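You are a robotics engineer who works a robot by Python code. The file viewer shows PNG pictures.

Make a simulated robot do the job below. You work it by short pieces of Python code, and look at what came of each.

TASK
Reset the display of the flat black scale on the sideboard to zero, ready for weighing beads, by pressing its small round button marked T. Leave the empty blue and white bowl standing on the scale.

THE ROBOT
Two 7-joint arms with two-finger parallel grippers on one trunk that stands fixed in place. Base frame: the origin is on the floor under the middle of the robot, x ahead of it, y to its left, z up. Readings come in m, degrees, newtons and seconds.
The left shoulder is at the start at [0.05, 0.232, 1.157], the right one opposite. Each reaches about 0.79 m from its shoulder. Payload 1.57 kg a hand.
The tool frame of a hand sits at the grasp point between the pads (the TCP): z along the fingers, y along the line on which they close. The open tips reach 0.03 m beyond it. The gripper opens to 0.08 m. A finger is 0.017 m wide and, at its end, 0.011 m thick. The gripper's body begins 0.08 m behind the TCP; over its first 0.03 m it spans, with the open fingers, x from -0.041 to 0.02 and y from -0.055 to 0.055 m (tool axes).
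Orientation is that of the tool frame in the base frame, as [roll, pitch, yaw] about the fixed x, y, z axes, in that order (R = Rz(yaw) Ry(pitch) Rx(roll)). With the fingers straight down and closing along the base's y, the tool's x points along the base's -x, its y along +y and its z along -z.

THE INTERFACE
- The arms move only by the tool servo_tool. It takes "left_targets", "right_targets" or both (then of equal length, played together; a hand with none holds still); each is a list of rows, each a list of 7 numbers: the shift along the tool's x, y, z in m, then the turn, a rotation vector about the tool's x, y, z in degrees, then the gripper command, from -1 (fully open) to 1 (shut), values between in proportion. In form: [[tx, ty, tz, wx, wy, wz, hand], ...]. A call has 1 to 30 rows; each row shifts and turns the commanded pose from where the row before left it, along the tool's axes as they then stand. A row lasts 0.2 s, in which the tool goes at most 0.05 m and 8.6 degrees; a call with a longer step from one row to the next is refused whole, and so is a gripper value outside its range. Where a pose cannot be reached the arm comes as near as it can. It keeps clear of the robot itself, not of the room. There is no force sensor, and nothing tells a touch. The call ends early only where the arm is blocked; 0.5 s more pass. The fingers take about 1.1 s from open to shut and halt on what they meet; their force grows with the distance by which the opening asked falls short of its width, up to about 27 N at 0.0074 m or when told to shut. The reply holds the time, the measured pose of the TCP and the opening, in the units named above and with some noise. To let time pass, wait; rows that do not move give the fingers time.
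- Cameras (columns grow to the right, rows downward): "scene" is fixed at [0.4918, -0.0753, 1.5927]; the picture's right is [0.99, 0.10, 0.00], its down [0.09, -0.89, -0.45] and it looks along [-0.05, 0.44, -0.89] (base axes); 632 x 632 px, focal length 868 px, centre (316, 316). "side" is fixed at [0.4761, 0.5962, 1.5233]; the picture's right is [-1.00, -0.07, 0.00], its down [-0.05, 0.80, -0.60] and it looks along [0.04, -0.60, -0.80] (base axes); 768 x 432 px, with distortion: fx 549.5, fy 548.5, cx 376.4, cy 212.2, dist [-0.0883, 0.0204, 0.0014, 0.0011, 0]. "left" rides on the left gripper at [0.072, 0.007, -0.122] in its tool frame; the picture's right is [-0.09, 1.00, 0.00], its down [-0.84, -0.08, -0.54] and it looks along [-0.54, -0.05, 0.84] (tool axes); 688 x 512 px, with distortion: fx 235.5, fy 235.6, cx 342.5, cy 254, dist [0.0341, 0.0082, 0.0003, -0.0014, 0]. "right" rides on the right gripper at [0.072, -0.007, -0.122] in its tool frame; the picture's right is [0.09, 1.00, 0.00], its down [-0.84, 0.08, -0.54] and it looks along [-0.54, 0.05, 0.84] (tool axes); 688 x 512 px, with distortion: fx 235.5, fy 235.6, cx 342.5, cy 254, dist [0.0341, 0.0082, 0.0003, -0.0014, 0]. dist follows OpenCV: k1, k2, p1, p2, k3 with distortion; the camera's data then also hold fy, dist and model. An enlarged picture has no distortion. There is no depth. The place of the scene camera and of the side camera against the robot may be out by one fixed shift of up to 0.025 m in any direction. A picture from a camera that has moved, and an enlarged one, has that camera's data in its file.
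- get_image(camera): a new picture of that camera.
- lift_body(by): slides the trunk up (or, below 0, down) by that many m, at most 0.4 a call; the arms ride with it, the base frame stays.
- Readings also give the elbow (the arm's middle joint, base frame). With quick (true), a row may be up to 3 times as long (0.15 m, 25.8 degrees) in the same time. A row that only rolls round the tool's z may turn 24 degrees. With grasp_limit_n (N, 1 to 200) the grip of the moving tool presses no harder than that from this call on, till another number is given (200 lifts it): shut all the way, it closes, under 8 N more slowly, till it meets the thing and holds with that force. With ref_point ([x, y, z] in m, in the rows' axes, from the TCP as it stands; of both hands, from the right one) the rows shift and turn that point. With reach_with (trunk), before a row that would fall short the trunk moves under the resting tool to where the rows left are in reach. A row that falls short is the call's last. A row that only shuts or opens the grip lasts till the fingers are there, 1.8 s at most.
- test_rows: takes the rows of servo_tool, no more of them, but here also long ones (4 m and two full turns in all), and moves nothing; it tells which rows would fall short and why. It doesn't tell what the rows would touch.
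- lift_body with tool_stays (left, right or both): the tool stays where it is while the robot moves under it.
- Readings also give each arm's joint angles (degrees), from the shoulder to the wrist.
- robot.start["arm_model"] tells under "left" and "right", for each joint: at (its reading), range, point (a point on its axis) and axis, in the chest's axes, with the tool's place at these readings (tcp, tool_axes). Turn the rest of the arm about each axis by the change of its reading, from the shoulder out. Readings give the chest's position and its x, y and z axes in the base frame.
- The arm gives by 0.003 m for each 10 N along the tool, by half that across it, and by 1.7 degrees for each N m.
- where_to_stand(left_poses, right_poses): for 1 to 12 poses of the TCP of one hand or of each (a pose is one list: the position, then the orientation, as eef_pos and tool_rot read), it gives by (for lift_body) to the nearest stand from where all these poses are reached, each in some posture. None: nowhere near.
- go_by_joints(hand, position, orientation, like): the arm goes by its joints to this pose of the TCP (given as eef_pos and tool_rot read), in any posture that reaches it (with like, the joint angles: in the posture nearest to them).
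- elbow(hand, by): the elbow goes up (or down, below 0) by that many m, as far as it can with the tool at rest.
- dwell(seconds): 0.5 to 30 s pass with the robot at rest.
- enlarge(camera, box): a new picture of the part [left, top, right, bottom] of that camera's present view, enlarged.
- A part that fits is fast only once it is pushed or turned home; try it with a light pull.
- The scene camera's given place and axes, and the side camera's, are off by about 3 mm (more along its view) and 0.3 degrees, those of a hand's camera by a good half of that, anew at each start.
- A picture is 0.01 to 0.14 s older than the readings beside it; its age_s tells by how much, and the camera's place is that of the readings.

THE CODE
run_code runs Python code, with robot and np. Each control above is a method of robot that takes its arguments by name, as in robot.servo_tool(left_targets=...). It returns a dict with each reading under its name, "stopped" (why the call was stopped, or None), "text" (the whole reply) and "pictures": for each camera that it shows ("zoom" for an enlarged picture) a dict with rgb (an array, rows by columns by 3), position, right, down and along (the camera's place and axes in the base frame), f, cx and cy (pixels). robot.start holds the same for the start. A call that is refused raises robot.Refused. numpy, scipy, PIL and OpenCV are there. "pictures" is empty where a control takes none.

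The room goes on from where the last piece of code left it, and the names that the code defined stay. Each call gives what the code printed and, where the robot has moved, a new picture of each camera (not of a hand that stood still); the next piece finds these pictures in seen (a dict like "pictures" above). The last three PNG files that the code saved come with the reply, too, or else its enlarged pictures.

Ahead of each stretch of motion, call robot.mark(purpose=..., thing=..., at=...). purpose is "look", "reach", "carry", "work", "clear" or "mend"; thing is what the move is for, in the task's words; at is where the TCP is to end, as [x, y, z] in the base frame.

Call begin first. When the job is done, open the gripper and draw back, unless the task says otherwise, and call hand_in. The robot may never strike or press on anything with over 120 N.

Request:
begin()

```text
The code runs in /workdir/runs/start0.
clock: 0.0
left_eef_pos: [0.4711, 0.1253, 1.0208]
left_tool_rot: [-180.0, 0.0, -179.9]
left_grip_width: 0.0801
left_joint angles: [102.0, 29.6, -92.7, 89.2, -79.6, 93.4, -120.3]
left_elbow: [0.3079, 0.3617, 1.2121]
right_eef_pos: [0.347, 0.0202, 1.1063]
right_tool_rot: [179.9, 0.0, -180.0]
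right_grip_width: 0.0799
right_joint angles: [121.4, 9.6, -93.5, 95.0, 121.0, -89.5, 84.2]
right_elbow: [0.3006, -0.2608, 1.3054]
trunk travel left (down, up): [-0.325, 0.118]
chest position: [-0.0007, -0.001, 1.1558]
chest axes: [[1.0, 0.0, 0.0], [0.0, 1.0, 0.0], [0.0, 0.0, 1.0]]
at 0 s; pictures: scene, right, left, side
```

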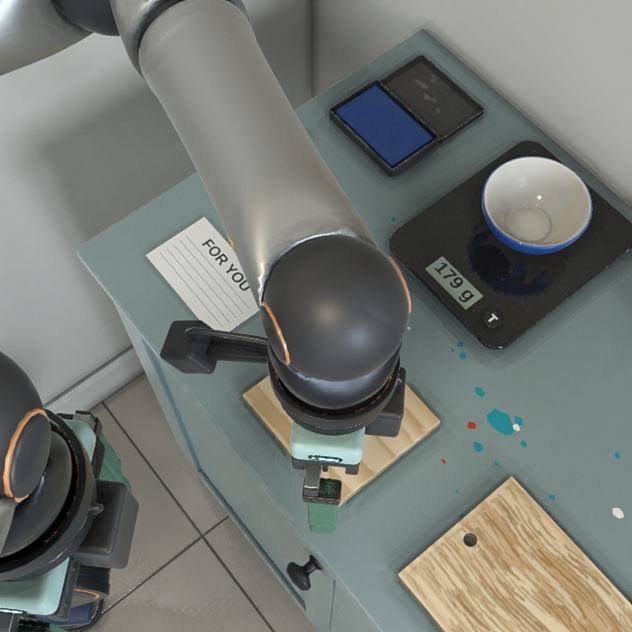

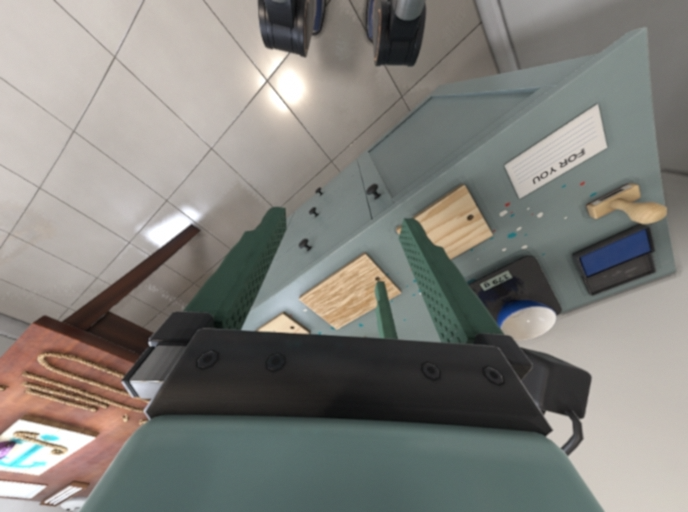

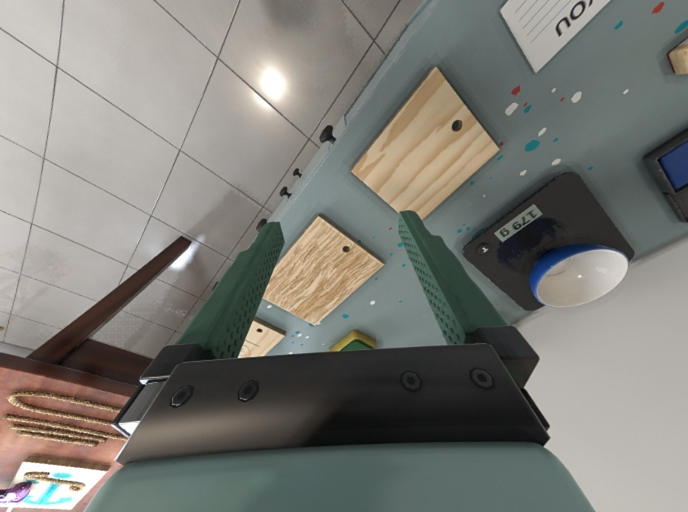

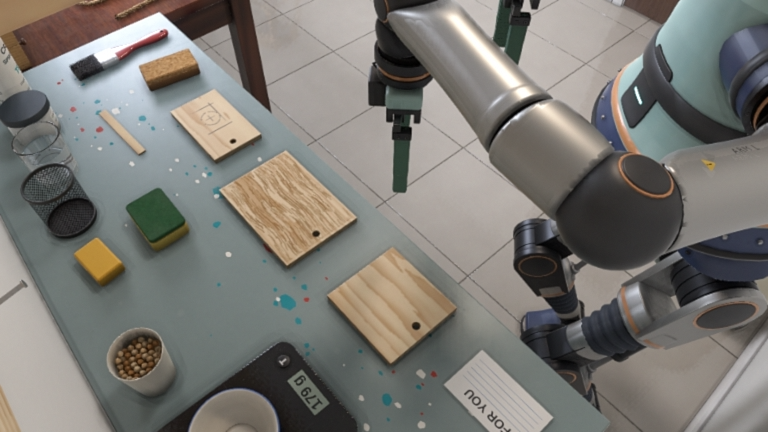

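```python
import json
print({k:(v if k not in ('pictures','text','arm_model') else '...') for k,v in robot.start.items()})
for c,p in robot.start['pictures'].items():
    print(c,{k:(v if k!='rgb' else v.shape) for k,v in p.items()})
print(robot.start['arm_model'])
from PIL import Image
Z={}
for cam,box in [('scene',[440,265,545,370]),('side',[240,320,368,416]),('left',[445,200,560,286])]:
    r=robot.enlarge(camera=cam,box=box)
    p=r['pictures']['zoom'];Z[cam]=p
    print(cam,{k:(v if k!='rgb' else v.shape) for k,v in p.items()})
    Image.fromarray(p['rgb']).save(f'z_{cam}.png')
```

```text
{'stopped': None, 'text': '...', 'clock': 0.0, 'left_eef_pos': [0.4711, 0.1253, 1.0208], 'left_tool_rot': [-180.0, 0.0, -179.9], 'left_grip_width': 0.0801, 'left_joint angles': [102.0, 29.6, -92.7, 89.2, -79.6, 93.4, -120.3], 'left_elbow': [0.3079, 0.3617, 1.2121], 'right_eef_pos': [0.347, 0.0202, 1.1063], 'right_tool_rot': [179.9, 0.0, -180.0], 'right_grip_width': 0.0799, 'right_joint angles': [121.4, 9.6, -93.5, 95.0, 121.0, -89.5, 84.2], 'right_elbow': [0.3006, -0.2608, 1.3054], 'trunk travel left (down, up)': [-0.325, 0.118], 'chest position': [-0.0007, -0.001, 1.1558], 'chest axes': [[1.0, 0.0, 0.0], [0.0, 1.0, 0.0], [0.0, 0.0, 1.0]], 'pictures': '...', 'arm_model': '...'}
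scene {'position': array([ 0.4918, -0.0753,  1.5927]), 'right': array([0.9947, 0.103 , 0.    ]), 'down': array([ 0.0921, -0.8899, -0.4467]), 'along': array([-0.046 ,  0.4443, -0.8947]), 'f': 868.2, 'cx': 316.0, 'cy': 316.0, 'age_s': 0.095, 'rgb': (632, 632, 3)}
right {'position': array([0.2747, 0.0133, 1.2282]), 'right': array([-9.080e-02,  9.959e-01,  2.000e-04]), 'down': array([0.8376, 0.0763, 0.541 ]), 'along': array([ 0.5387,  0.0493, -0.8411]), 'f': 235.5, 'cx': 342.5, 'cy': 254.0, 'fy': 235.6, 'dist': array([ 0.0341,  0.0082,  0.0003, -0.0014,  0.    ]), 'model': 'radial', 'age_s': 0.112, 'rgb': (512, 688, 3)}
left {'position': array([0.398 , 0.1319, 1.1431]), 'right': array([ 0.0944,  0.9955, -0.0018]), 'down': array([ 0.8365, -0.0784,  0.5424]), 'along': array([ 0.5398, -0.0527, -0.8402]), 'f': 235.5, 'cx': 342.5, 'cy': 254.0, 'fy': 235.6, 'dist': array([ 0.0341,  0.0082,  0.0003, -0.0014,  0.    ]), 'model': 'radial', 'age_s': 0.085, 'rgb': (512, 688, 3)}
side {'position': array([0.4761, 0.5962, 1.5233]), 'right': array([-0.9978, -0.067 ,  0.    ]), 'down': array([-0.0534,  0.7954, -0.6037]), 'along': array([ 0.0404, -0.6024, -0.7972]), 'f': 549.5, 'cx': 376.4, 'cy': 212.2, 'fy': 548.5, 'dist': array([-0.0883,  0.0204,  0.0014,  0.0011,  0.    ]), 'model': 'radial', 'age_s': 0.108, 'rgb': (432, 768, 3)}
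{'left': {'at': [102.0, 29.58, -92.7, 89.16, -79.61, 93.38, -120.33], 'range': [[-66.0, 170.0], [-23.0, 147.0], [-147.0, 147.0], [2.0, 144.0], [-164.0, 164.0], [-115.0, 115.0], [-172.0, 172.0]], 'point': [[0.05, 0.1677, 0.0], [0.05, 0.2321, 0.0], [0.1252, 0.2757, 0.016], [0.3104, 0.3601, 0.0544], [0.3732, 0.2916, 0.0634], [0.471, 0.1247, 0.0748], [0.471, 0.1247, 0.0198]], 'axis': [[0.0, -1.0, 0.0], [-0.2079, 0.0, 0.9781], [-0.8507, -0.4936, -0.1808], [0.1849, 0.041, -0.9819], [-0.5045, 0.8614, -0.059], [0.8629, 0.5054, -0.0001], [0.0, 0.0001, 1.0]], 'slides': [False, False, False, False, False, False, False], 'tcp': [0.471, 0.1247, -0.1352], 'tool_axes': [[-1.0, -0.0004, 0.0], [-0.0004, 1.0, -0.0001], [0.0, -0.0001, -1.0]]}, 'right': {'at': [121.38, 9.63, -93.47, 94.98, 120.96, -89.45, 84.25], 'range': [[-66.0, 170.0], [-23.0, 147.0], [-147.0, 147.0], [2.0, 144.0], [-164.0, 164.0], [-115.0, 115.0], [-172.0, 172.0]], 'point': [[0.05, -0.1677, 0.0], [0.05, -0.2321, 0.0], [0.1244, -0.2469, 0.0454], [0.3014, -0.2617, 0.1519], [0.3276, -0.1725, 0.1613], [0.347, 0.0203, 0.1595], [0.347, 0.0203, 0.1045]], 'axis': [[0.0, -1.0, 0.0], [0.5207, 0.0, -0.8537], [0.8417, -0.1672, 0.5134], [-0.5111, 0.0597, 0.8574], [0.1003, 0.9949, -0.0095], [0.995, -0.1003, 0.0], [0.0, 0.0001, -1.0]], 'slides': [False, False, False, False, False, False, False], 'tcp': [0.347, 0.0203, -0.0505], 'tool_axes': [[-1.0, 0.0001, 0.0], [0.0001, 1.0, 0.0001], [0.0, 0.0001, -1.0]]}}
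scene {'position': array([ 0.4918, -0.0753,  1.5927]), 'right': array([0.9947, 0.103 , 0.    ]), 'down': array([ 0.0921, -0.8899, -0.4467]), 'along': array([-0.046 ,  0.4443, -0.8947]), 'f': 5225.8, 'cx': -746.4, 'cy': 307.0, 'age_s': 0.095, 'rgb': (632, 632, 3)}
side {'position': array([0.4761, 0.5962, 1.5233]), 'right': array([-0.9978, -0.067 ,  0.    ]), 'down': array([-0.0534,  0.7954, -0.6037]), 'along': array([ 0.0404, -0.6024, -0.7972]), 'f': 2409.3, 'cx': 706.7, 'cy': -474.9, 'age_s': 0.108, 'rgb': (435, 768, 3)}
left {'position': array([0.398 , 0.1319, 1.1431]), 'right': array([ 0.0944,  0.9955, -0.0018]), 'down': array([ 0.8365, -0.0784,  0.5424]), 'along': array([ 0.5398, -0.0527, -0.8402]), 'f': 1404.7, 'cx': -590.2, 'cy': 319.8, 'age_s': 0.085, 'rgb': (510, 688, 3)}
at 0 s; pictures: z_scene.png, z_side.png, z_left.png
```

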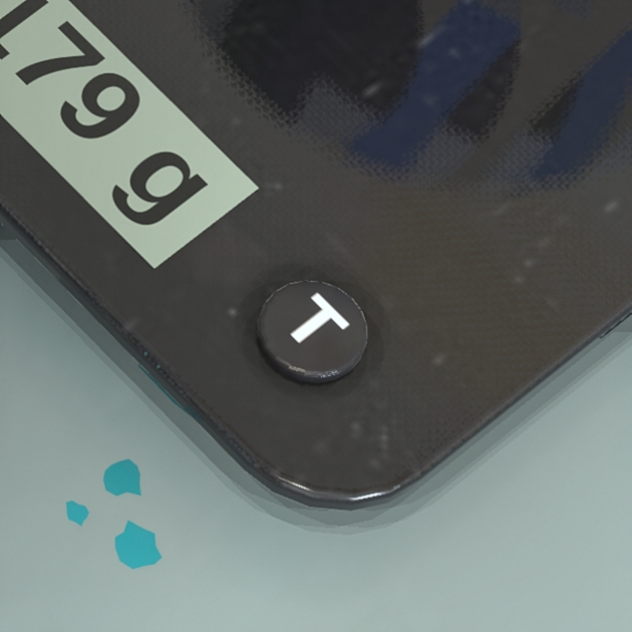

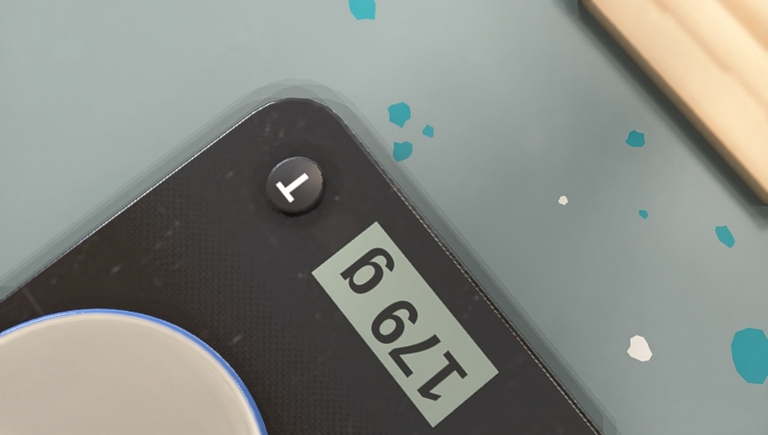

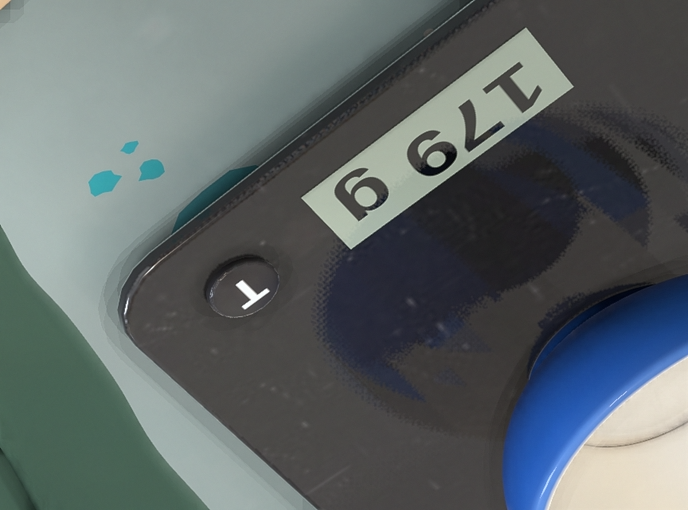

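```python
r=robot.enlarge(camera='right',box=[455,245,545,312]);p=r['pictures']['zoom'];Z['right']=p
print({k:(v if k!='rgb' else v.shape) for k,v in p.items()})
Image.fromarray(p['rgb']).save('z_right.png')
def ray(p,u,v):
    d=p['along']+p['right']*(u-p['cx'])/p['f']+p['down']*(v-p['cy'])/p.get('fy',p['f'])
    return np.array(p['position']),d/np.linalg.norm(d)
def tri(rs):
    A=np.zeros((3,3));b=np.zeros(3)
    for o,d in rs:
        M=np.eye(3)-np.outer(d,d);A+=M;b+=M@o
    x=np.linalg.solve(A,b)
    return x,[float(np.linalg.norm(np.cross(x-o,d))) for o,d in rs]
F={'Tj':{'scene':(330,311),'side':(285,192),'left':(256,298)},
'Tfoot':{'scene':(294,338),'side':(306,176),'left':(239,282)},
'd1':{'scene':(155,268),'side':(377,221),'left':(302,198)},
'd2':{'scene':(258,187),'side':(311,272),'left':(351,249)},
'd3':{'side':(498,372),'left':(527,28)},
'd4':{'side':(436,427),'left':(574,87)},
's1':{'scene':(138,546),'side':(399,114),'left':(104,183)},
's2':{'scene':(122,477),'side':(402,150),'left':(151,169)},
's3':{'scene':(77,512),'side':(428,131),'left':(129,147)}}
for k,f in F.items():
    print(k,'all',*tri([ray(Z[c],*uv) for c,uv in f.items()]))
    if 'scene' in f: print('   fixed',*tri([ray(Z[c],*f[c]) for c in ('scene','side')]))
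```

```text
{'position': array([0.2747, 0.0133, 1.2282]), 'right': array([-9.080e-02,  9.959e-01,  2.000e-04]), 'down': array([0.8376, 0.0763, 0.541 ]), 'along': array([ 0.5387,  0.0493, -0.8411]), 'f': 1807.5, 'cx': -842.8, 'cy': 68.8, 'age_s': 0.112, 'rgb': (510, 688, 3)}
Tj all [0.62212514 0.32989146 0.82399077] [0.008421289684511257, 0.002412759780430331, 0.00921590337394771]
   fixed [0.62566545 0.32571849 0.8196801 ] [0.0033702011072650456, 0.003370201107264933]
Tfoot all [0.61657071 0.32440973 0.82382325] [0.008247153713634896, 0.0023430961802048626, 0.009110332369616808]
   fixed [0.62002065 0.32023783 0.81951545] [0.003203452361854752, 0.0032034523618546407]
d1 all [0.59344022 0.33594509 0.82215768] [0.008525611627945351, 0.0021202232855586397, 0.009101708909789657]
   fixed [0.59694795 0.33200358 0.81739206] [0.0034481233252193905, 0.0034481233252195045]
d2 all [0.61030587 0.35268449 0.82215087] [0.008257398844934484, 0.0020688189126520885, 0.009041353522776217]
   fixed [0.61393503 0.34890605 0.81762245] [0.0032013759127505785, 0.0032013759127505832]
d3 all [0.54681781 0.3796354  0.82941677] [0.003734265040137751, 0.0037342650401376992]
d4 all [0.56284322 0.39592862 0.82937822] [0.0032856127358966247, 0.0032856127358964937]
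s1 all [0.59501911 0.29412921 0.80279747] [0.008323973963937737, 0.002553323533151864, 0.009180616200516196]
   fixed [0.59822335 0.28970783 0.79862973] [0.0033576280370042583, 0.0033576280370044846]
s2 all [0.59198398 0.3060299  0.80318716] [0.008167016870167286, 0.0024084935921713413, 0.009138900587479085]
   fixed [0.59530045 0.30181407 0.79918108] [0.0031999964800451244, 0.003199996480045234]
s3 all [0.58483186 0.29909441 0.80285377] [0.008180833209497832, 0.002402280256053445, 0.009102749670363914]
   fixed [0.58806811 0.29483262 0.79876805] [0.003223236623920016, 0.0032232366239200133]
at 0 s; pictures: z_right.png
```

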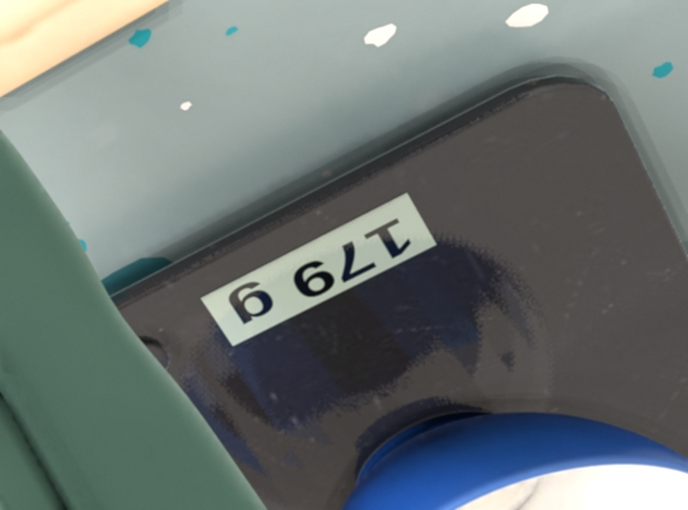

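```python
from scipy.optimize import least_squares
from scipy.spatial.transform import Rotation as Rot
F['d1']['right']=(201,298);F['d2']['right']=(233,346);F['d3']['right']=(409,193);F['d4']['right']=(437,244)
F['w1']={'side':(563,201),'right':(186,105)}
F['w2']={'side':(639,348),'right':(380,35)}
F['t1']={'side':(636,139),'right':(140,37)}
F['t2']={'side':(644,214),'right':(231,31)}
F['t2']={'side':(725,235),'right':(231,31)}
del F['t2']
for k in ['d1','d2','d3','d4']: print(k,tri([ray(Z[c],*F[k][c]) for c in ('left','right')]))
def proj(p,X,dp=np.zeros(3),dr=np.zeros(3)):
    Rm=Rot.from_rotvec(dr).as_matrix()
    d=X-(p['position']+dp)
    a,b,c=[d@(Rm@p[k]) for k in ('right','down','along')]
    return np.array([p['cx']+p['f']*a/c,p['cy']+p.get('fy',p['f'])*b/c])
keys=list(F);cams=['scene','side','left','right']
def unpack(x):
    return x[:3],{c:x[3+6*i:9+6*i] for i,c in enumerate(cams)},x[27:].reshape(-1,3)
def res(x):
    s,cp,P=unpack(x);r=list(s/0.015)
    for c in cams:
        k=1 if c in('scene','side') else .55
        r+=list(cp[c][:3]/(0.003*k))+list(cp[c][3:]/np.radians(0.3*k))
    for kk,X in zip(keys,P):
        for c,uv in F[kk].items():
            r+=list((proj(Z[c],X,cp[c][:3]+(s if c in('scene','side') else 0),cp[c][3:])-uv)/1.5)
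    return np.array(r)
x0=np.r_[np.zeros(27),np.concatenate([tri([ray(Z[c],*uv) for c,uv in F[k].items()])[0] for k in keys])]
sol=least_squares(res,x0,x_scale=0.003);s,cp,P=unpack(sol.x)
np.set_printoptions(precision=4,suppress=True)
print('cost',sol.cost,'shift',s,cp)
C=np.linalg.inv(sol.jac.T@sol.jac);sd=np.sqrt(np.diag(C))[27:].reshape(-1,3)
for k,X,e in zip(keys,P,sd):print(k,X,e)
def onz(p,u,v,z,dp=0):
    o,d=ray(p,u,v);o=o+dp;return o+d*(z-o[2])/d[2]
S=robot.start['pictures']['scene']
for zz in (0.87,0.89):print('bowl',onz(S,537,202,zz,s),onz(S,483,202,zz,s),onz(S,537,247,zz,s))
```

```text
d1 (array([0.58736108, 0.34524275, 0.82207548]), [0.0018395555772706914, 0.0018395555772708115])
d2 (array([0.60321045, 0.36086687, 0.82345592]), [0.0018697418379806424, 0.0018697418379805873])
d3 (array([0.54818047, 0.39213918, 0.81681739]), [0.0018607860817273288, 0.00186078608172718])
d4 (array([0.56647571, 0.41076064, 0.81467405]), [0.0018020868703250716, 0.001802086870325123])
cost 3.8468460161400833 shift [-0.0074  0.0131  0.0031] {'scene': array([-0.0013,  0.0003, -0.0001,  0.    ,  0.0027,  0.0022]), 'side': array([ 0.001 ,  0.0002,  0.0002,  0.0007, -0.0018, -0.0005]), 'left': array([-0.0006,  0.0006,  0.0002,  0.0008,  0.0006,  0.0008]), 'right': array([ 0.0007, -0.0008, -0.0002, -0.0012, -0.0008, -0.0012])}
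Tj [0.6172 0.3396 0.823 ] [0.0029 0.0027 0.0036]
Tfoot [0.6115 0.334  0.8229] [0.0028 0.0027 0.0036]
d1 [0.5885 0.3458 0.8207] [0.0027 0.0028 0.0036]
d2 [0.6054 0.3627 0.8208] [0.0028 0.0029 0.0036]
d3 [0.5463 0.3884 0.8208] [0.0023 0.0031 0.0035]
d4 [0.5628 0.4049 0.8208] [0.0025 0.0032 0.0035]
s1 [0.5898 0.3035 0.8019] [0.0027 0.0025 0.0039]
s2 [0.5868 0.3156 0.8022] [0.0027 0.0026 0.0039]
s3 [0.5796 0.3086 0.8018] [0.0026 0.0026 0.0039]
w1 [0.5346 0.3286 0.8018] [0.0023 0.0027 0.0038]
w2 [0.5071 0.3726 0.8021] [0.0022 0.003  0.0037]
t1 [0.5137 0.3069 0.8019] [0.0022 0.0026 0.0038]
bowl [0.6538 0.4477 0.87  ] [0.6001 0.4421 0.87  ] [0.6533 0.395  0.87  ]
bowl [0.6491 0.4336 0.89  ] [0.5969 0.4282 0.89  ] [0.6486 0.3824 0.89  ]
at 0 s; pictures: none, as the robot has not moved
```

```python
for n,cam,box in [('a','side',[360,140,440,200]),('b','scene',[280,460,360,540]),('c','left',[240,180,460,340])]:
    p=robot.enlarge(camera=cam,box=box)['pictures']['zoom'];Z[n]=p
    Image.fromarray(p['rgb']).save(f'f_{n}.png')
B=onz(Z['scene'],313,328,0.823,s+cp['scene'][:3]);print('button approx',B)
print('wall floor',onz(S,70,408,0.,s),onz(S,138,358,0.,s),'back edge',onz(S,425,30,.802,s),onz(S,632,207,.802,s))
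def Rof(rpy):return Rot.from_euler('xyz',rpy,degrees=True)
def rows_for(p0,R0,poses,grips):
    rows=[];p=np.array(p0,float);R=R0
    for (q,Q),g in zip(poses,grips):
        rows.append([*map(float,R.inv().apply(q-p)),*map(float,(R.inv()*Q).as_rotvec(degrees=True)),float(g)])
        p=np.array(q);R=Q
    return rows
p0=np.array(robot.start['left_eef_pos']);R0=Rof(robot.start['left_tool_rot'])
for a in (0,8,12):
    Q=Rot.from_euler('y',-a,degrees=True)*Rof([180,0,180])
    tcp=np.array([0.6143,0.3368,0.820])-Q.apply([0,0,0.03])
    print(a,Q.apply([0,0,1]),robot.test_rows(left_targets=rows_for(p0,R0,[(tcp+[0,0,.04],Q),(tcp,Q)],[1,1]))['text'])
```

```text
button approx [0.6176 0.3359 0.823 ]
wall floor [-0.0544  0.4812  0.    ] [0.0569 0.5998 0.    ] back edge [0.536  0.7346 0.802 ] [0.7726 0.4996 0.802 ]
0 [ 0.  0. -1.] left hand would fall short: row 1, 2 (row 1: joint 7 at its end (1 is at the shoulder); short by 0.012 m and 0.0 degrees; another posture of the arm reaches the last pose; with reach_with the robot looks for a place from which the rows are in reach)
8 [ 0.1392  0.     -0.9903] every row is in reach
12 [ 0.2079  0.     -0.9781] every row is in reach
at 0 s; pictures: scene, side, f_a.png, f_b.png, f_c.png
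```

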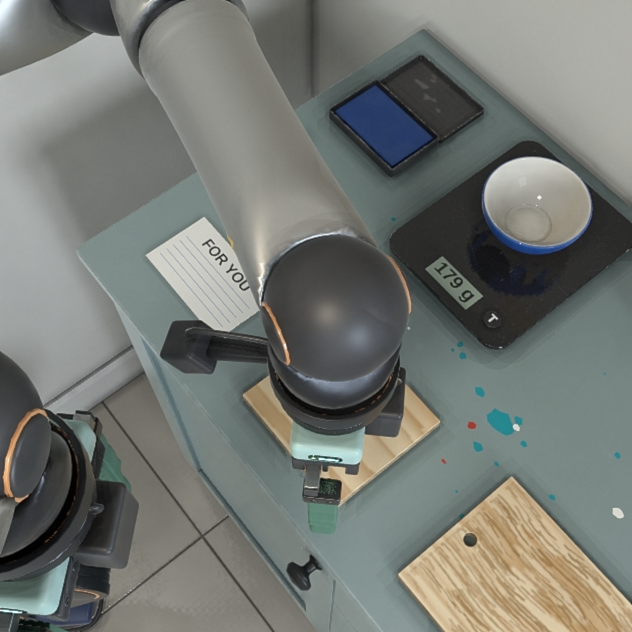

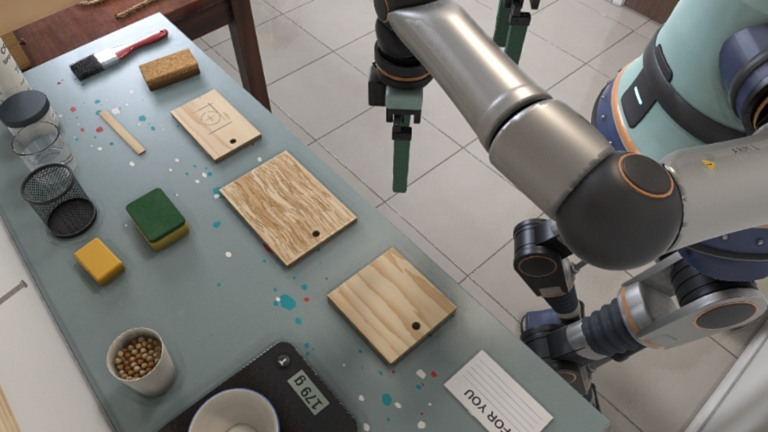

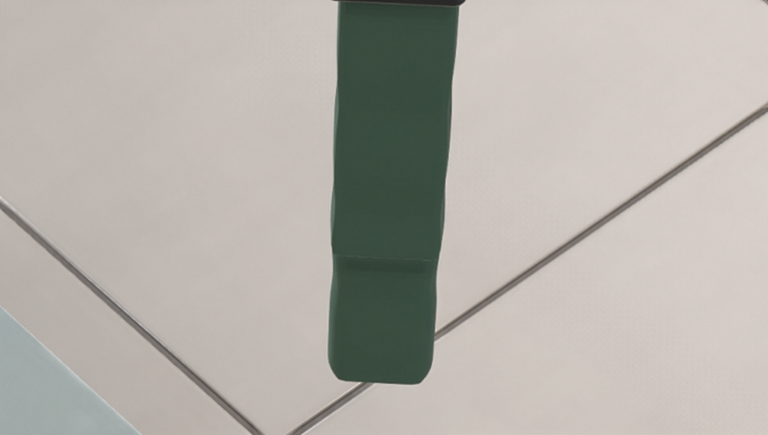

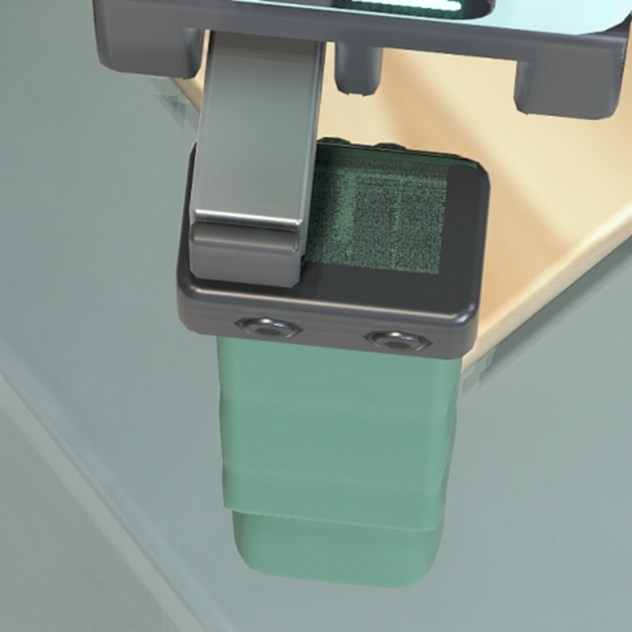

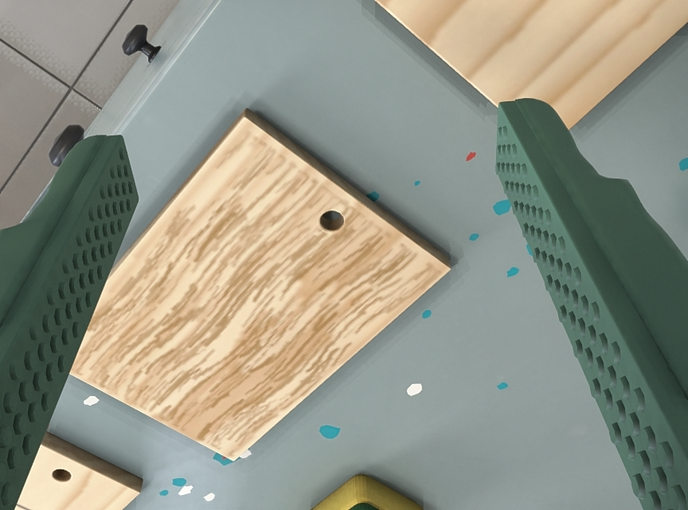

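```python
from scipy.spatial.transform import Slerp
Q=Rot.from_euler('z',15,degrees=True)*Rot.from_euler('y',-10,degrees=True)*Rof([180,0,180])
TIP=np.array([0.004,0,0.03])
B=np.array([0.6145,0.3368,0.823])
hov=B+[0,0,0.035]-Q.apply(TIP)
N=11
t=np.arange(1,N+1)/N;u=t*t*(3-2*t)
c1=p0+(hov-p0)*np.array([.4,.4,.15]);c2=hov+np.array([-0.02,-0.03,0.05])
pts=[(1-a)**3*p0+3*a*(1-a)**2*c1+3*a*a*(1-a)*c2+a**3*hov for a in u]
sl=Slerp([0,1],Rot.concatenate([R0,Q]))
rows=rows_for(p0,R0,[(q,sl(a)) for q,a in zip(pts,u)],np.clip(-1+2*t*1.6,-1,1))
print(hov,np.linalg.norm(np.array(rows)[:,:3],axis=1))
tt=robot.test_rows(left_targets=rows)['text'];print(tt)
if 'every row' in tt:
    robot.mark(purpose='reach',thing='the small round button marked T on the scale',at=hov.tolist())
    r=robot.servo_tool(left_targets=rows);print(r['text'])
```

```text
[0.6133 0.3365 0.8882] [0.0073 0.0203 0.031  0.0389 0.043  0.0427 0.0383 0.0308 0.0219 0.013
 0.0044]
every row is in reach
clock: 2.5
left_eef_pos: [0.6131, 0.3344, 0.8883]
left_tool_rot: [-179.8, 9.9, -164.9]
left_grip_width: 0.0
left_joint angles: [85.9, 34.9, -96.1, 50.7, -92.3, 72.8, -148.1]
left_elbow: [0.3028, 0.3845, 1.1343]
right_eef_pos: [0.3471, 0.0202, 1.1063]
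right_tool_rot: [179.9, 0.0, -180.0]
right_grip_width: 0.0799
right_joint angles: [121.4, 9.6, -93.5, 95.0, 121.0, -89.5, 84.3]
right_elbow: [0.3006, -0.2608, 1.3054]
left joints allow a turn about the tool's z of: [20.0, -320.0]
trunk travel left (down, up): [-0.325, 0.118]
chest position: [-0.0007, -0.001, 1.1558]
chest axes: [[1.0, 0.0, 0.0], [0.0, 1.0, 0.0], [0.0, 0.0, 1.0]]
at 3 s; pictures: scene, left, side
```

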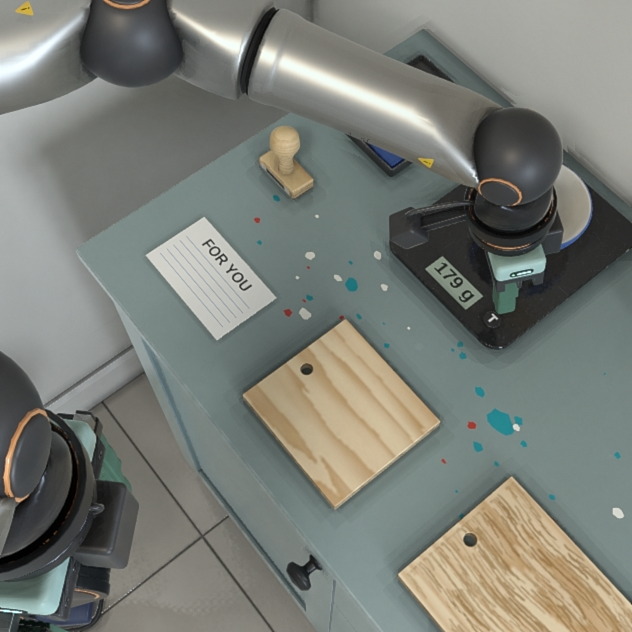

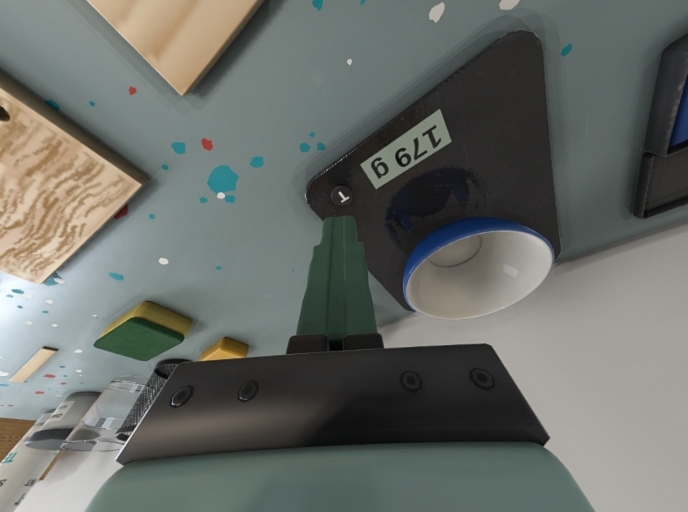

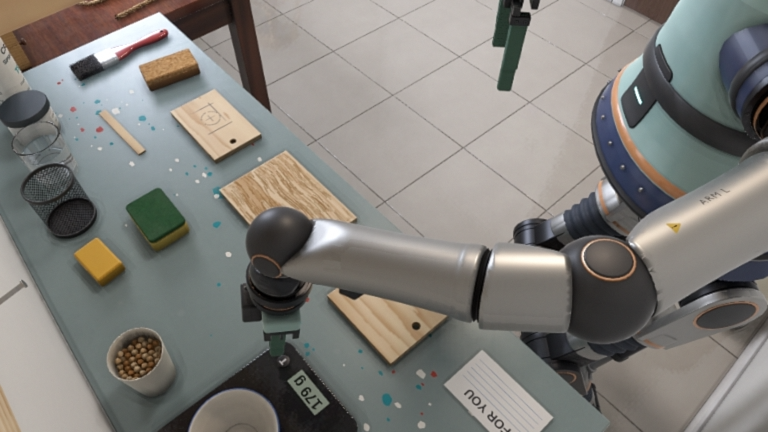

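```python
for n,cam,box in [('left2','left',[295,125,455,244]),('scene2','scene',[440,255,545,360]),('side2','side',[230,315,358,387])]:
    rr=robot.enlarge(camera=cam,box=box);p=rr['pictures']['zoom'];Z[n]=p
    print(n,{k:(v if k!='rgb' else v.shape) for k,v in p.items()})
    Image.fromarray(p['rgb']).save(f'g_{n}.png')
print(rr['text'])
print(seen['left']['position'],r['pictures'].keys())
```

```text
left2 {'position': array([0.5238, 0.3185, 0.9963]), 'right': array([-0.1698,  0.9854,  0.0125]), 'down': array([0.727 , 0.1167, 0.6768]), 'along': array([ 0.6654,  0.124 , -0.7361]), 'f': 1017.8, 'cx': 204.6, 'cy': 551.9, 'age_s': 0.098, 'rgb': (510, 688, 3)}
scene2 {'position': array([ 0.4918, -0.0753,  1.5927]), 'right': array([0.9947, 0.103 , 0.    ]), 'down': array([ 0.0921, -0.8899, -0.4467]), 'along': array([-0.046 ,  0.4443, -0.8947]), 'f': 5225.8, 'cx': -746.4, 'cy': 367.2, 'age_s': 0.108, 'rgb': (632, 632, 3)}
side2 {'position': array([0.4761, 0.5962, 1.5233]), 'right': array([-0.9978, -0.067 ,  0.    ]), 'down': array([-0.0534,  0.7954, -0.6037]), 'along': array([ 0.0404, -0.6024, -0.7972]), 'f': 3216.1, 'cx': 873.2, 'cy': -604.4, 'age_s': 0.088, 'rgb': (435, 768, 3)}
5.85 times; it has an f, cx and cy of its own
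[0.5238 0.3185 0.9963] dict_keys([])
at 3 s; pictures: g_left2.png, g_scene2.png, g_side2.png
```

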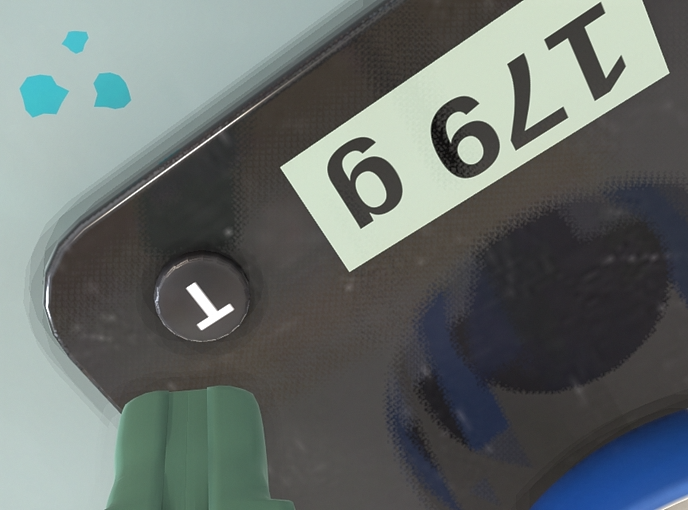

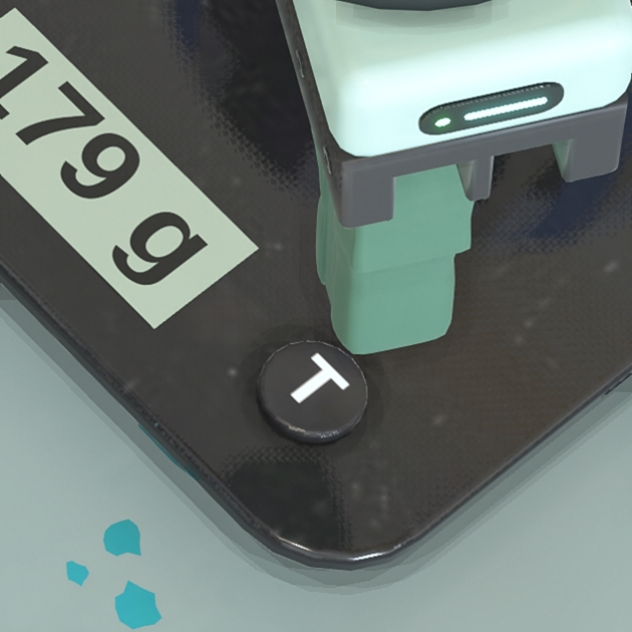

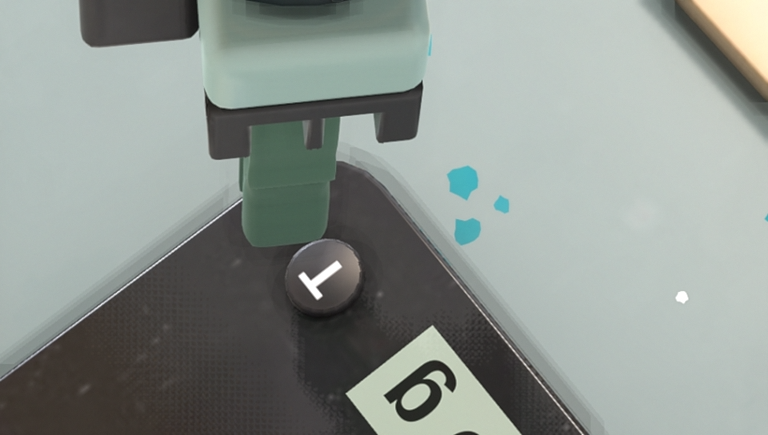

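```python
F['Tj']['left2']=(215,317);F['Tfoot']['left2']=(191,286)
F['d1']['left2']=(280,166);F['d2']['left2']=(350,272);F['d4']['left2']=(670,72)
F['s1']['left2']=(43,95);F['s2']['left2']=(112,92);F['s3']['left2']=(76,42)
F['B']={'scene':(313,328),'left2':(202,300),'left':(242,290)}
pc=np.array(r['left_eef_pos']);Rc=Rof(r['left_tool_rot'])
keys=list(F)
def camerr(c,s,cp):
    b=c.rstrip('2');p=Z[c];M=np.array([p['right'],p['down'],p['along']]).T
    return M@cp[b][:3]+(s if b in('scene','side') else 0),M@cp[b][3:]
# fingertip observations (tool point, camera, pixel, sigma px)
TO=[((0,-0.010,0.0295),'scene2',(397,345),8),((0,0.010,0.0295),'side2',(286,243),6),((0.0075,0,0.0295),'left2',(188,389),5)]
def res(x,tips=True):
    s,cp,P=unpack(x);r_=list(s/0.015)
    for c in cams:
        k=1 if c in('scene','side') else .55
        r_+=list(cp[c][:3]/(0.003*k))+list(cp[c][3:]/np.radians(0.3*k))
    for kk,X in zip(keys,P):
        for c,uv in F[kk].items():
            r_+=list((proj(Z[c],X,*camerr(c,s,cp))-uv)/(3 if kk=='B' else 2))
    if tips:
        for tp,c,uv,sg in TO:r_+=list((proj(Z[c],pc+Rc.apply(tp),*camerr(c,s,cp))-uv)/sg)
    return np.array(r_)
x0=np.r_[np.zeros(27),np.concatenate([tri([ray(Z[c],*uv) for c,uv in F[k].items()])[0] for k in keys])]
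for tips in (False,True):
    sol=least_squares(res,x0,x_scale=0.003,args=(tips,));s,cp,P=unpack(sol.x)
    print('cost',sol.cost,'shift',s)
    C=np.linalg.inv(sol.jac.T@sol.jac);sd=np.sqrt(np.diag(C))[27:].reshape(-1,3)
    for k,X,e in zip(keys,P,sd):
        if k in('B','Tj','Tfoot','d1','d2','s1'):print(k,X,e)
    for tp,c,uv,sg in TO:print(c,uv,proj(Z[c],pc+Rc.apply(tp),*camerr(c,s,cp)))
print('tip now',pc+Rc.apply(TIP))
```

```text
cost 6.804810457390167 shift [-0.0076  0.014   0.006 ]
Tj [0.6173 0.3405 0.8248] [0.0016 0.0014 0.0019]
Tfoot [0.6116 0.335  0.8247] [0.0016 0.0014 0.0019]
d1 [0.5885 0.3468 0.8223] [0.0016 0.0014 0.0019]
d2 [0.6055 0.3638 0.8224] [0.0016 0.0014 0.0019]
s1 [0.5898 0.3044 0.8037] [0.0016 0.0014 0.0019]
B [0.6149 0.3376 0.8236] [0.0017 0.0015 0.0021]
scene2 (397, 345) [389.17  357.747]
side2 (286, 243) [292.0729 246.7332]
left2 (188, 389) [185.2892 380.3293]
cost 8.060109326159058 shift [-0.0083  0.0134  0.0043]
Tj [0.6166 0.3401 0.8236] [0.0008 0.0006 0.0014]
Tfoot [0.6109 0.3345 0.8236] [0.0008 0.0006 0.0014]
d1 [0.5878 0.3464 0.8212] [0.0008 0.0006 0.0014]
d2 [0.6048 0.3633 0.8213] [0.0008 0.0007 0.0014]
s1 [0.5891 0.3039 0.8025] [0.0008 0.0006 0.0014]
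B [0.6142 0.337  0.8224] [0.0009 0.0008 0.0017]
scene2 (397, 345) [395.1545 351.868 ]
side2 (286, 243) [287.5853 246.3817]
left2 (188, 389) [187.6395 388.2593]
tip now [0.6143 0.3346 0.8581]
at 3 s; pictures: none, as the robot has not moved
```

```python
B=np.array([0.6142,0.3371,0.8236])
end=B+[0,0,-0.004]-Rc.apply(TIP)
fr=[0.16,0.45,0.70,0.86,0.95,1.0]
pts=[np.r_[pc[:2]+(end[:2]-pc[:2])*min(1,a/0.7),pc[2]+(end[2]-pc[2])*a] for a in fr]
rows=rows_for(pc,Rc,[(q,Rc) for q in pts],[1]*len(pts))
robot.mark(purpose='work',thing='the small round button marked T on the scale',at=end.tolist())
r1=robot.servo_tool(left_targets=rows)
pe=robot.enlarge(camera='left',box=[295,150,455,269])['pictures']['zoom']
p1=np.array(r1['left_eef_pos']);R1=Rof(r1['left_tool_rot'])
up=[p1+[0,0,h] for h in (0.008,0.024,0.038)]
robot.mark(purpose='clear',thing='the small round button marked T on the scale',at=up[-1].tolist())
r2=robot.servo_tool(left_targets=rows_for(p1,R1,[(q,R1) for q in up],[1]*3))
print('aim',end,'\n',r1['text'],'\ntip',p1+R1.apply(TIP));print(r2['text'])
Image.fromarray(pe['rgb']).save('pressed.png')
Image.fromarray(robot.enlarge(camera='scene',box=[410,230,540,360])['pictures']['zoom']['rgb']).save('after.png')
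```

```text
aim [0.613  0.3369 0.8498] 
 clock: 4.1
left_eef_pos: [0.6144, 0.339, 0.8502]
left_tool_rot: [-179.8, 10.0, -164.9]
left_grip_width: 0.0
left_joint angles: [81.9, 33.4, -96.3, 47.3, -92.7, 68.7, -149.5]
left_elbow: [0.3048, 0.377, 1.1178]
right_eef_pos: [0.347, 0.0201, 1.1063]
right_tool_rot: [179.9, 0.0, -180.0]
right_grip_width: 0.0799
right_joint angles: [121.4, 9.6, -93.5, 95.0, 121.0, -89.4, 84.3]
right_elbow: [0.3006, -0.2608, 1.3054]
left joints allow a turn about the tool's z of: [20.0, -320.0]
trunk travel left (down, up): [-0.325, 0.118]
chest position: [-0.0008, -0.0011, 1.1559]
chest axes: [[1.0, 0.0, 0.0001], [0.0, 1.0, 0.0001], [-0.0001, -0.0001, 1.0]] 
tip [0.6157 0.3392 0.82  ]
clock: 5.1
left_eef_pos: [0.6136, 0.3381, 0.8885]
left_tool_rot: [-179.8, 10.0, -164.8]
left_grip_width: 0.0
left_joint angles: [85.8, 35.1, -95.7, 50.5, -92.6, 72.9, -148.4]
left_elbow: [0.3002, 0.385, 1.1363]
right_eef_pos: [0.3471, 0.0203, 1.1063]
right_tool_rot: [179.9, 0.0, -180.0]
right_grip_width: 0.0799
right_joint angles: [121.4, 9.6, -93.5, 95.0, 121.0, -89.5, 84.2]
right_elbow: [0.3006, -0.2608, 1.3054]
left joints allow a turn about the tool's z of: [20.0, -320.0]
trunk travel left (down, up): [-0.325, 0.118]
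chest position: [-0.0007, -0.0009, 1.1558]
chest axes: [[1.0, 0.0, -0.0001], [0.0, 1.0, -0.0001], [0.0001, 0.0001, 1.0]]
at 5 s; pictures: scene, side, pressed.png, after.png
```

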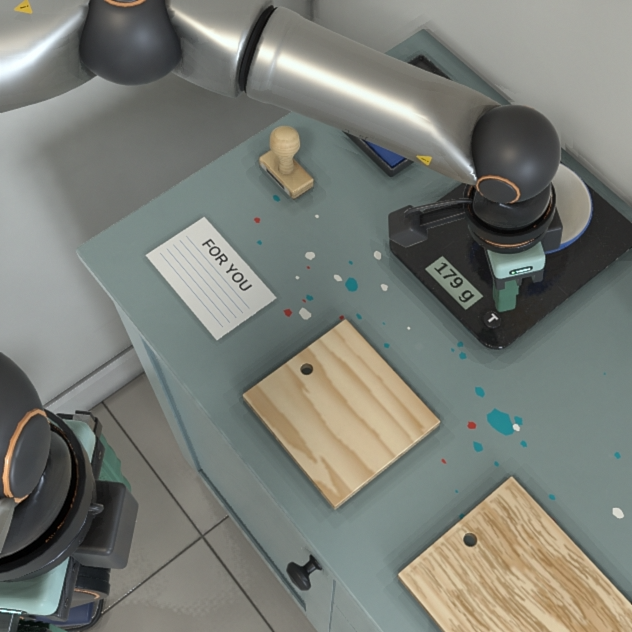

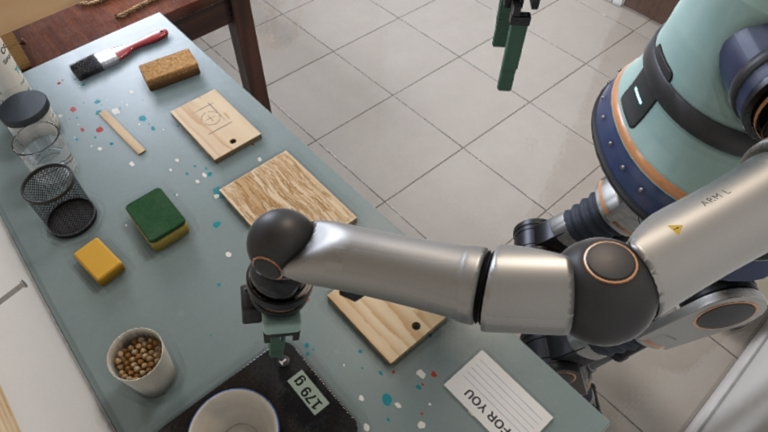

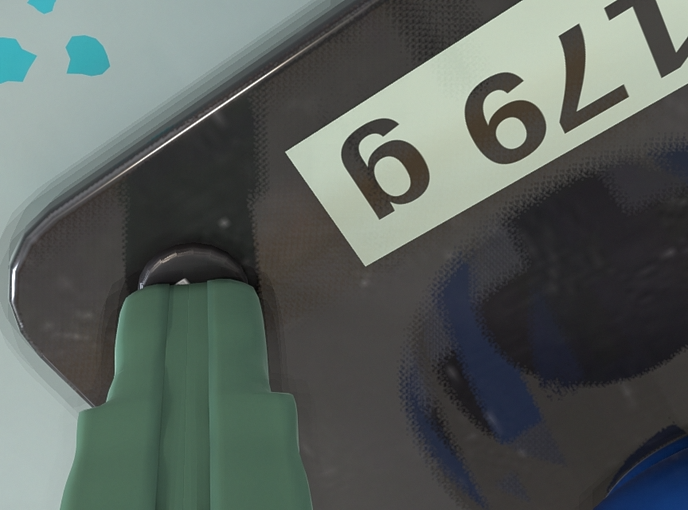

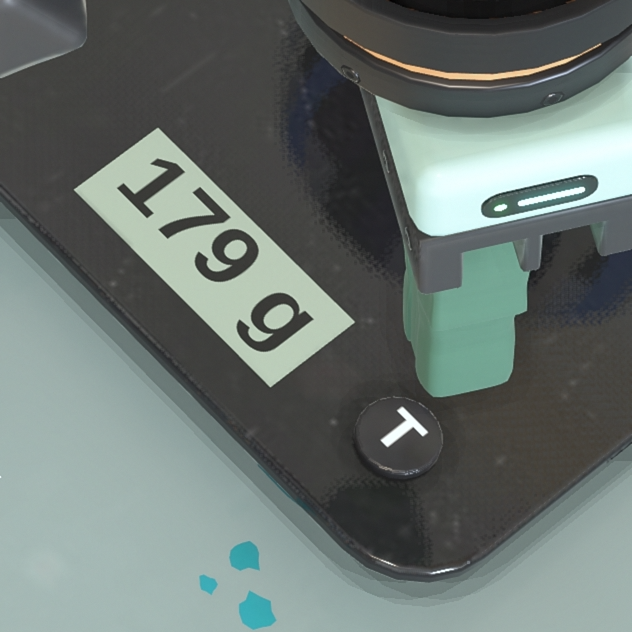

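```python
r3=robot.dwell(seconds=1.5)
Image.fromarray(robot.enlarge(camera='scene',box=[410,230,540,360])['pictures']['zoom']['rgb']).save('after.png')
Z['left22']=pe
print({k:v for k,v in pe.items() if k!='rgb'})
F['d1']['left22']=(285,152);F['d2']['left22']=(365,267);F['s2']['left22']=(87,56)
for tips in (False,True):
    sol=least_squares(res,x0,x_scale=0.003,args=(tips,));s,cp,P=unpack(sol.x)
    print('cost',sol.cost,'shift',s)
    C=np.linalg.inv(sol.jac.T@sol.jac);sd=np.sqrt(np.diag(C))[27:].reshape(-1,3)
    for k,X,e in zip(keys,P,sd):
        if k in('B','Tj','Tfoot','d1','d2','s1'):print(k,X,e)
    Tf=P[keys.index('Tfoot')]
    for dz in (0,-.001,-.002):print(dz,proj(pe,Tf+[0,0,dz],*camerr('left22',s,cp)))
a=Image.fromarray(pe['rgb']).crop((110,220,290,340)).resize((900,600),Image.BICUBIC).point(lambda v:min(255,int(255*(v/255)**.6)))
b=Image.fromarray(Z['left2']['rgb']).crop((127,235,277,355)).resize((750,600),Image.BICUBIC).point(lambda v:min(255,int(255*(v/255)**.6)))
im=Image.new('RGB',(1650,600));im.paste(a,(0,0));im.paste(b,(900,0));im.save('cmp.png')
```

```text
{'position': array([0.5228, 0.3222, 0.9577]), 'right': array([-0.1689,  0.9856,  0.0117]), 'down': array([0.724, 0.116, 0.68 ]), 'along': array([ 0.6689,  0.1234, -0.7331]), 'f': 1015.0, 'cx': 204.9, 'cy': 444.8, 'age_s': 0.106}
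cost 49.06709196775301 shift [-0.0062  0.0152  0.011 ]
Tj [0.6197 0.3415 0.8219] [0.0016 0.0014 0.0018]
Tfoot [0.614  0.3359 0.8219] [0.0016 0.0014 0.0018]
d1 [0.5905 0.3485 0.8184] [0.0015 0.0014 0.0018]
d2 [0.6078 0.3656 0.8185] [0.0016 0.0014 0.0018]
s1 [0.5918 0.3051 0.8007] [0.0015 0.0014 0.0019]
B [0.6171 0.3383 0.8211] [0.0017 0.0015 0.0021]
0 [172.4674 290.6061]
-0.001 [172.5031 287.0745]
-0.002 [172.5384 283.5748]
cost 51.39809858817428 shift [-0.0084  0.0137  0.0083]
Tj [0.6172 0.3403 0.822 ] [0.0008 0.0006 0.0014]
Tfoot [0.6115 0.3348 0.8219] [0.0008 0.0006 0.0014]
d1 [0.5881 0.3473 0.8185] [0.0008 0.0006 0.0013]
d2 [0.6053 0.3643 0.8187] [0.0008 0.0006 0.0013]
s1 [0.5893 0.304  0.8008] [0.0008 0.0006 0.0014]
B [0.6146 0.3371 0.8212] [0.0009 0.0008 0.0017]
0 [172.1969 290.9854]
-0.001 [172.2371 287.4394]
-0.002 [172.2769 283.9257]
at 7 s; pictures: scene, side, after.png, cmp.png
```

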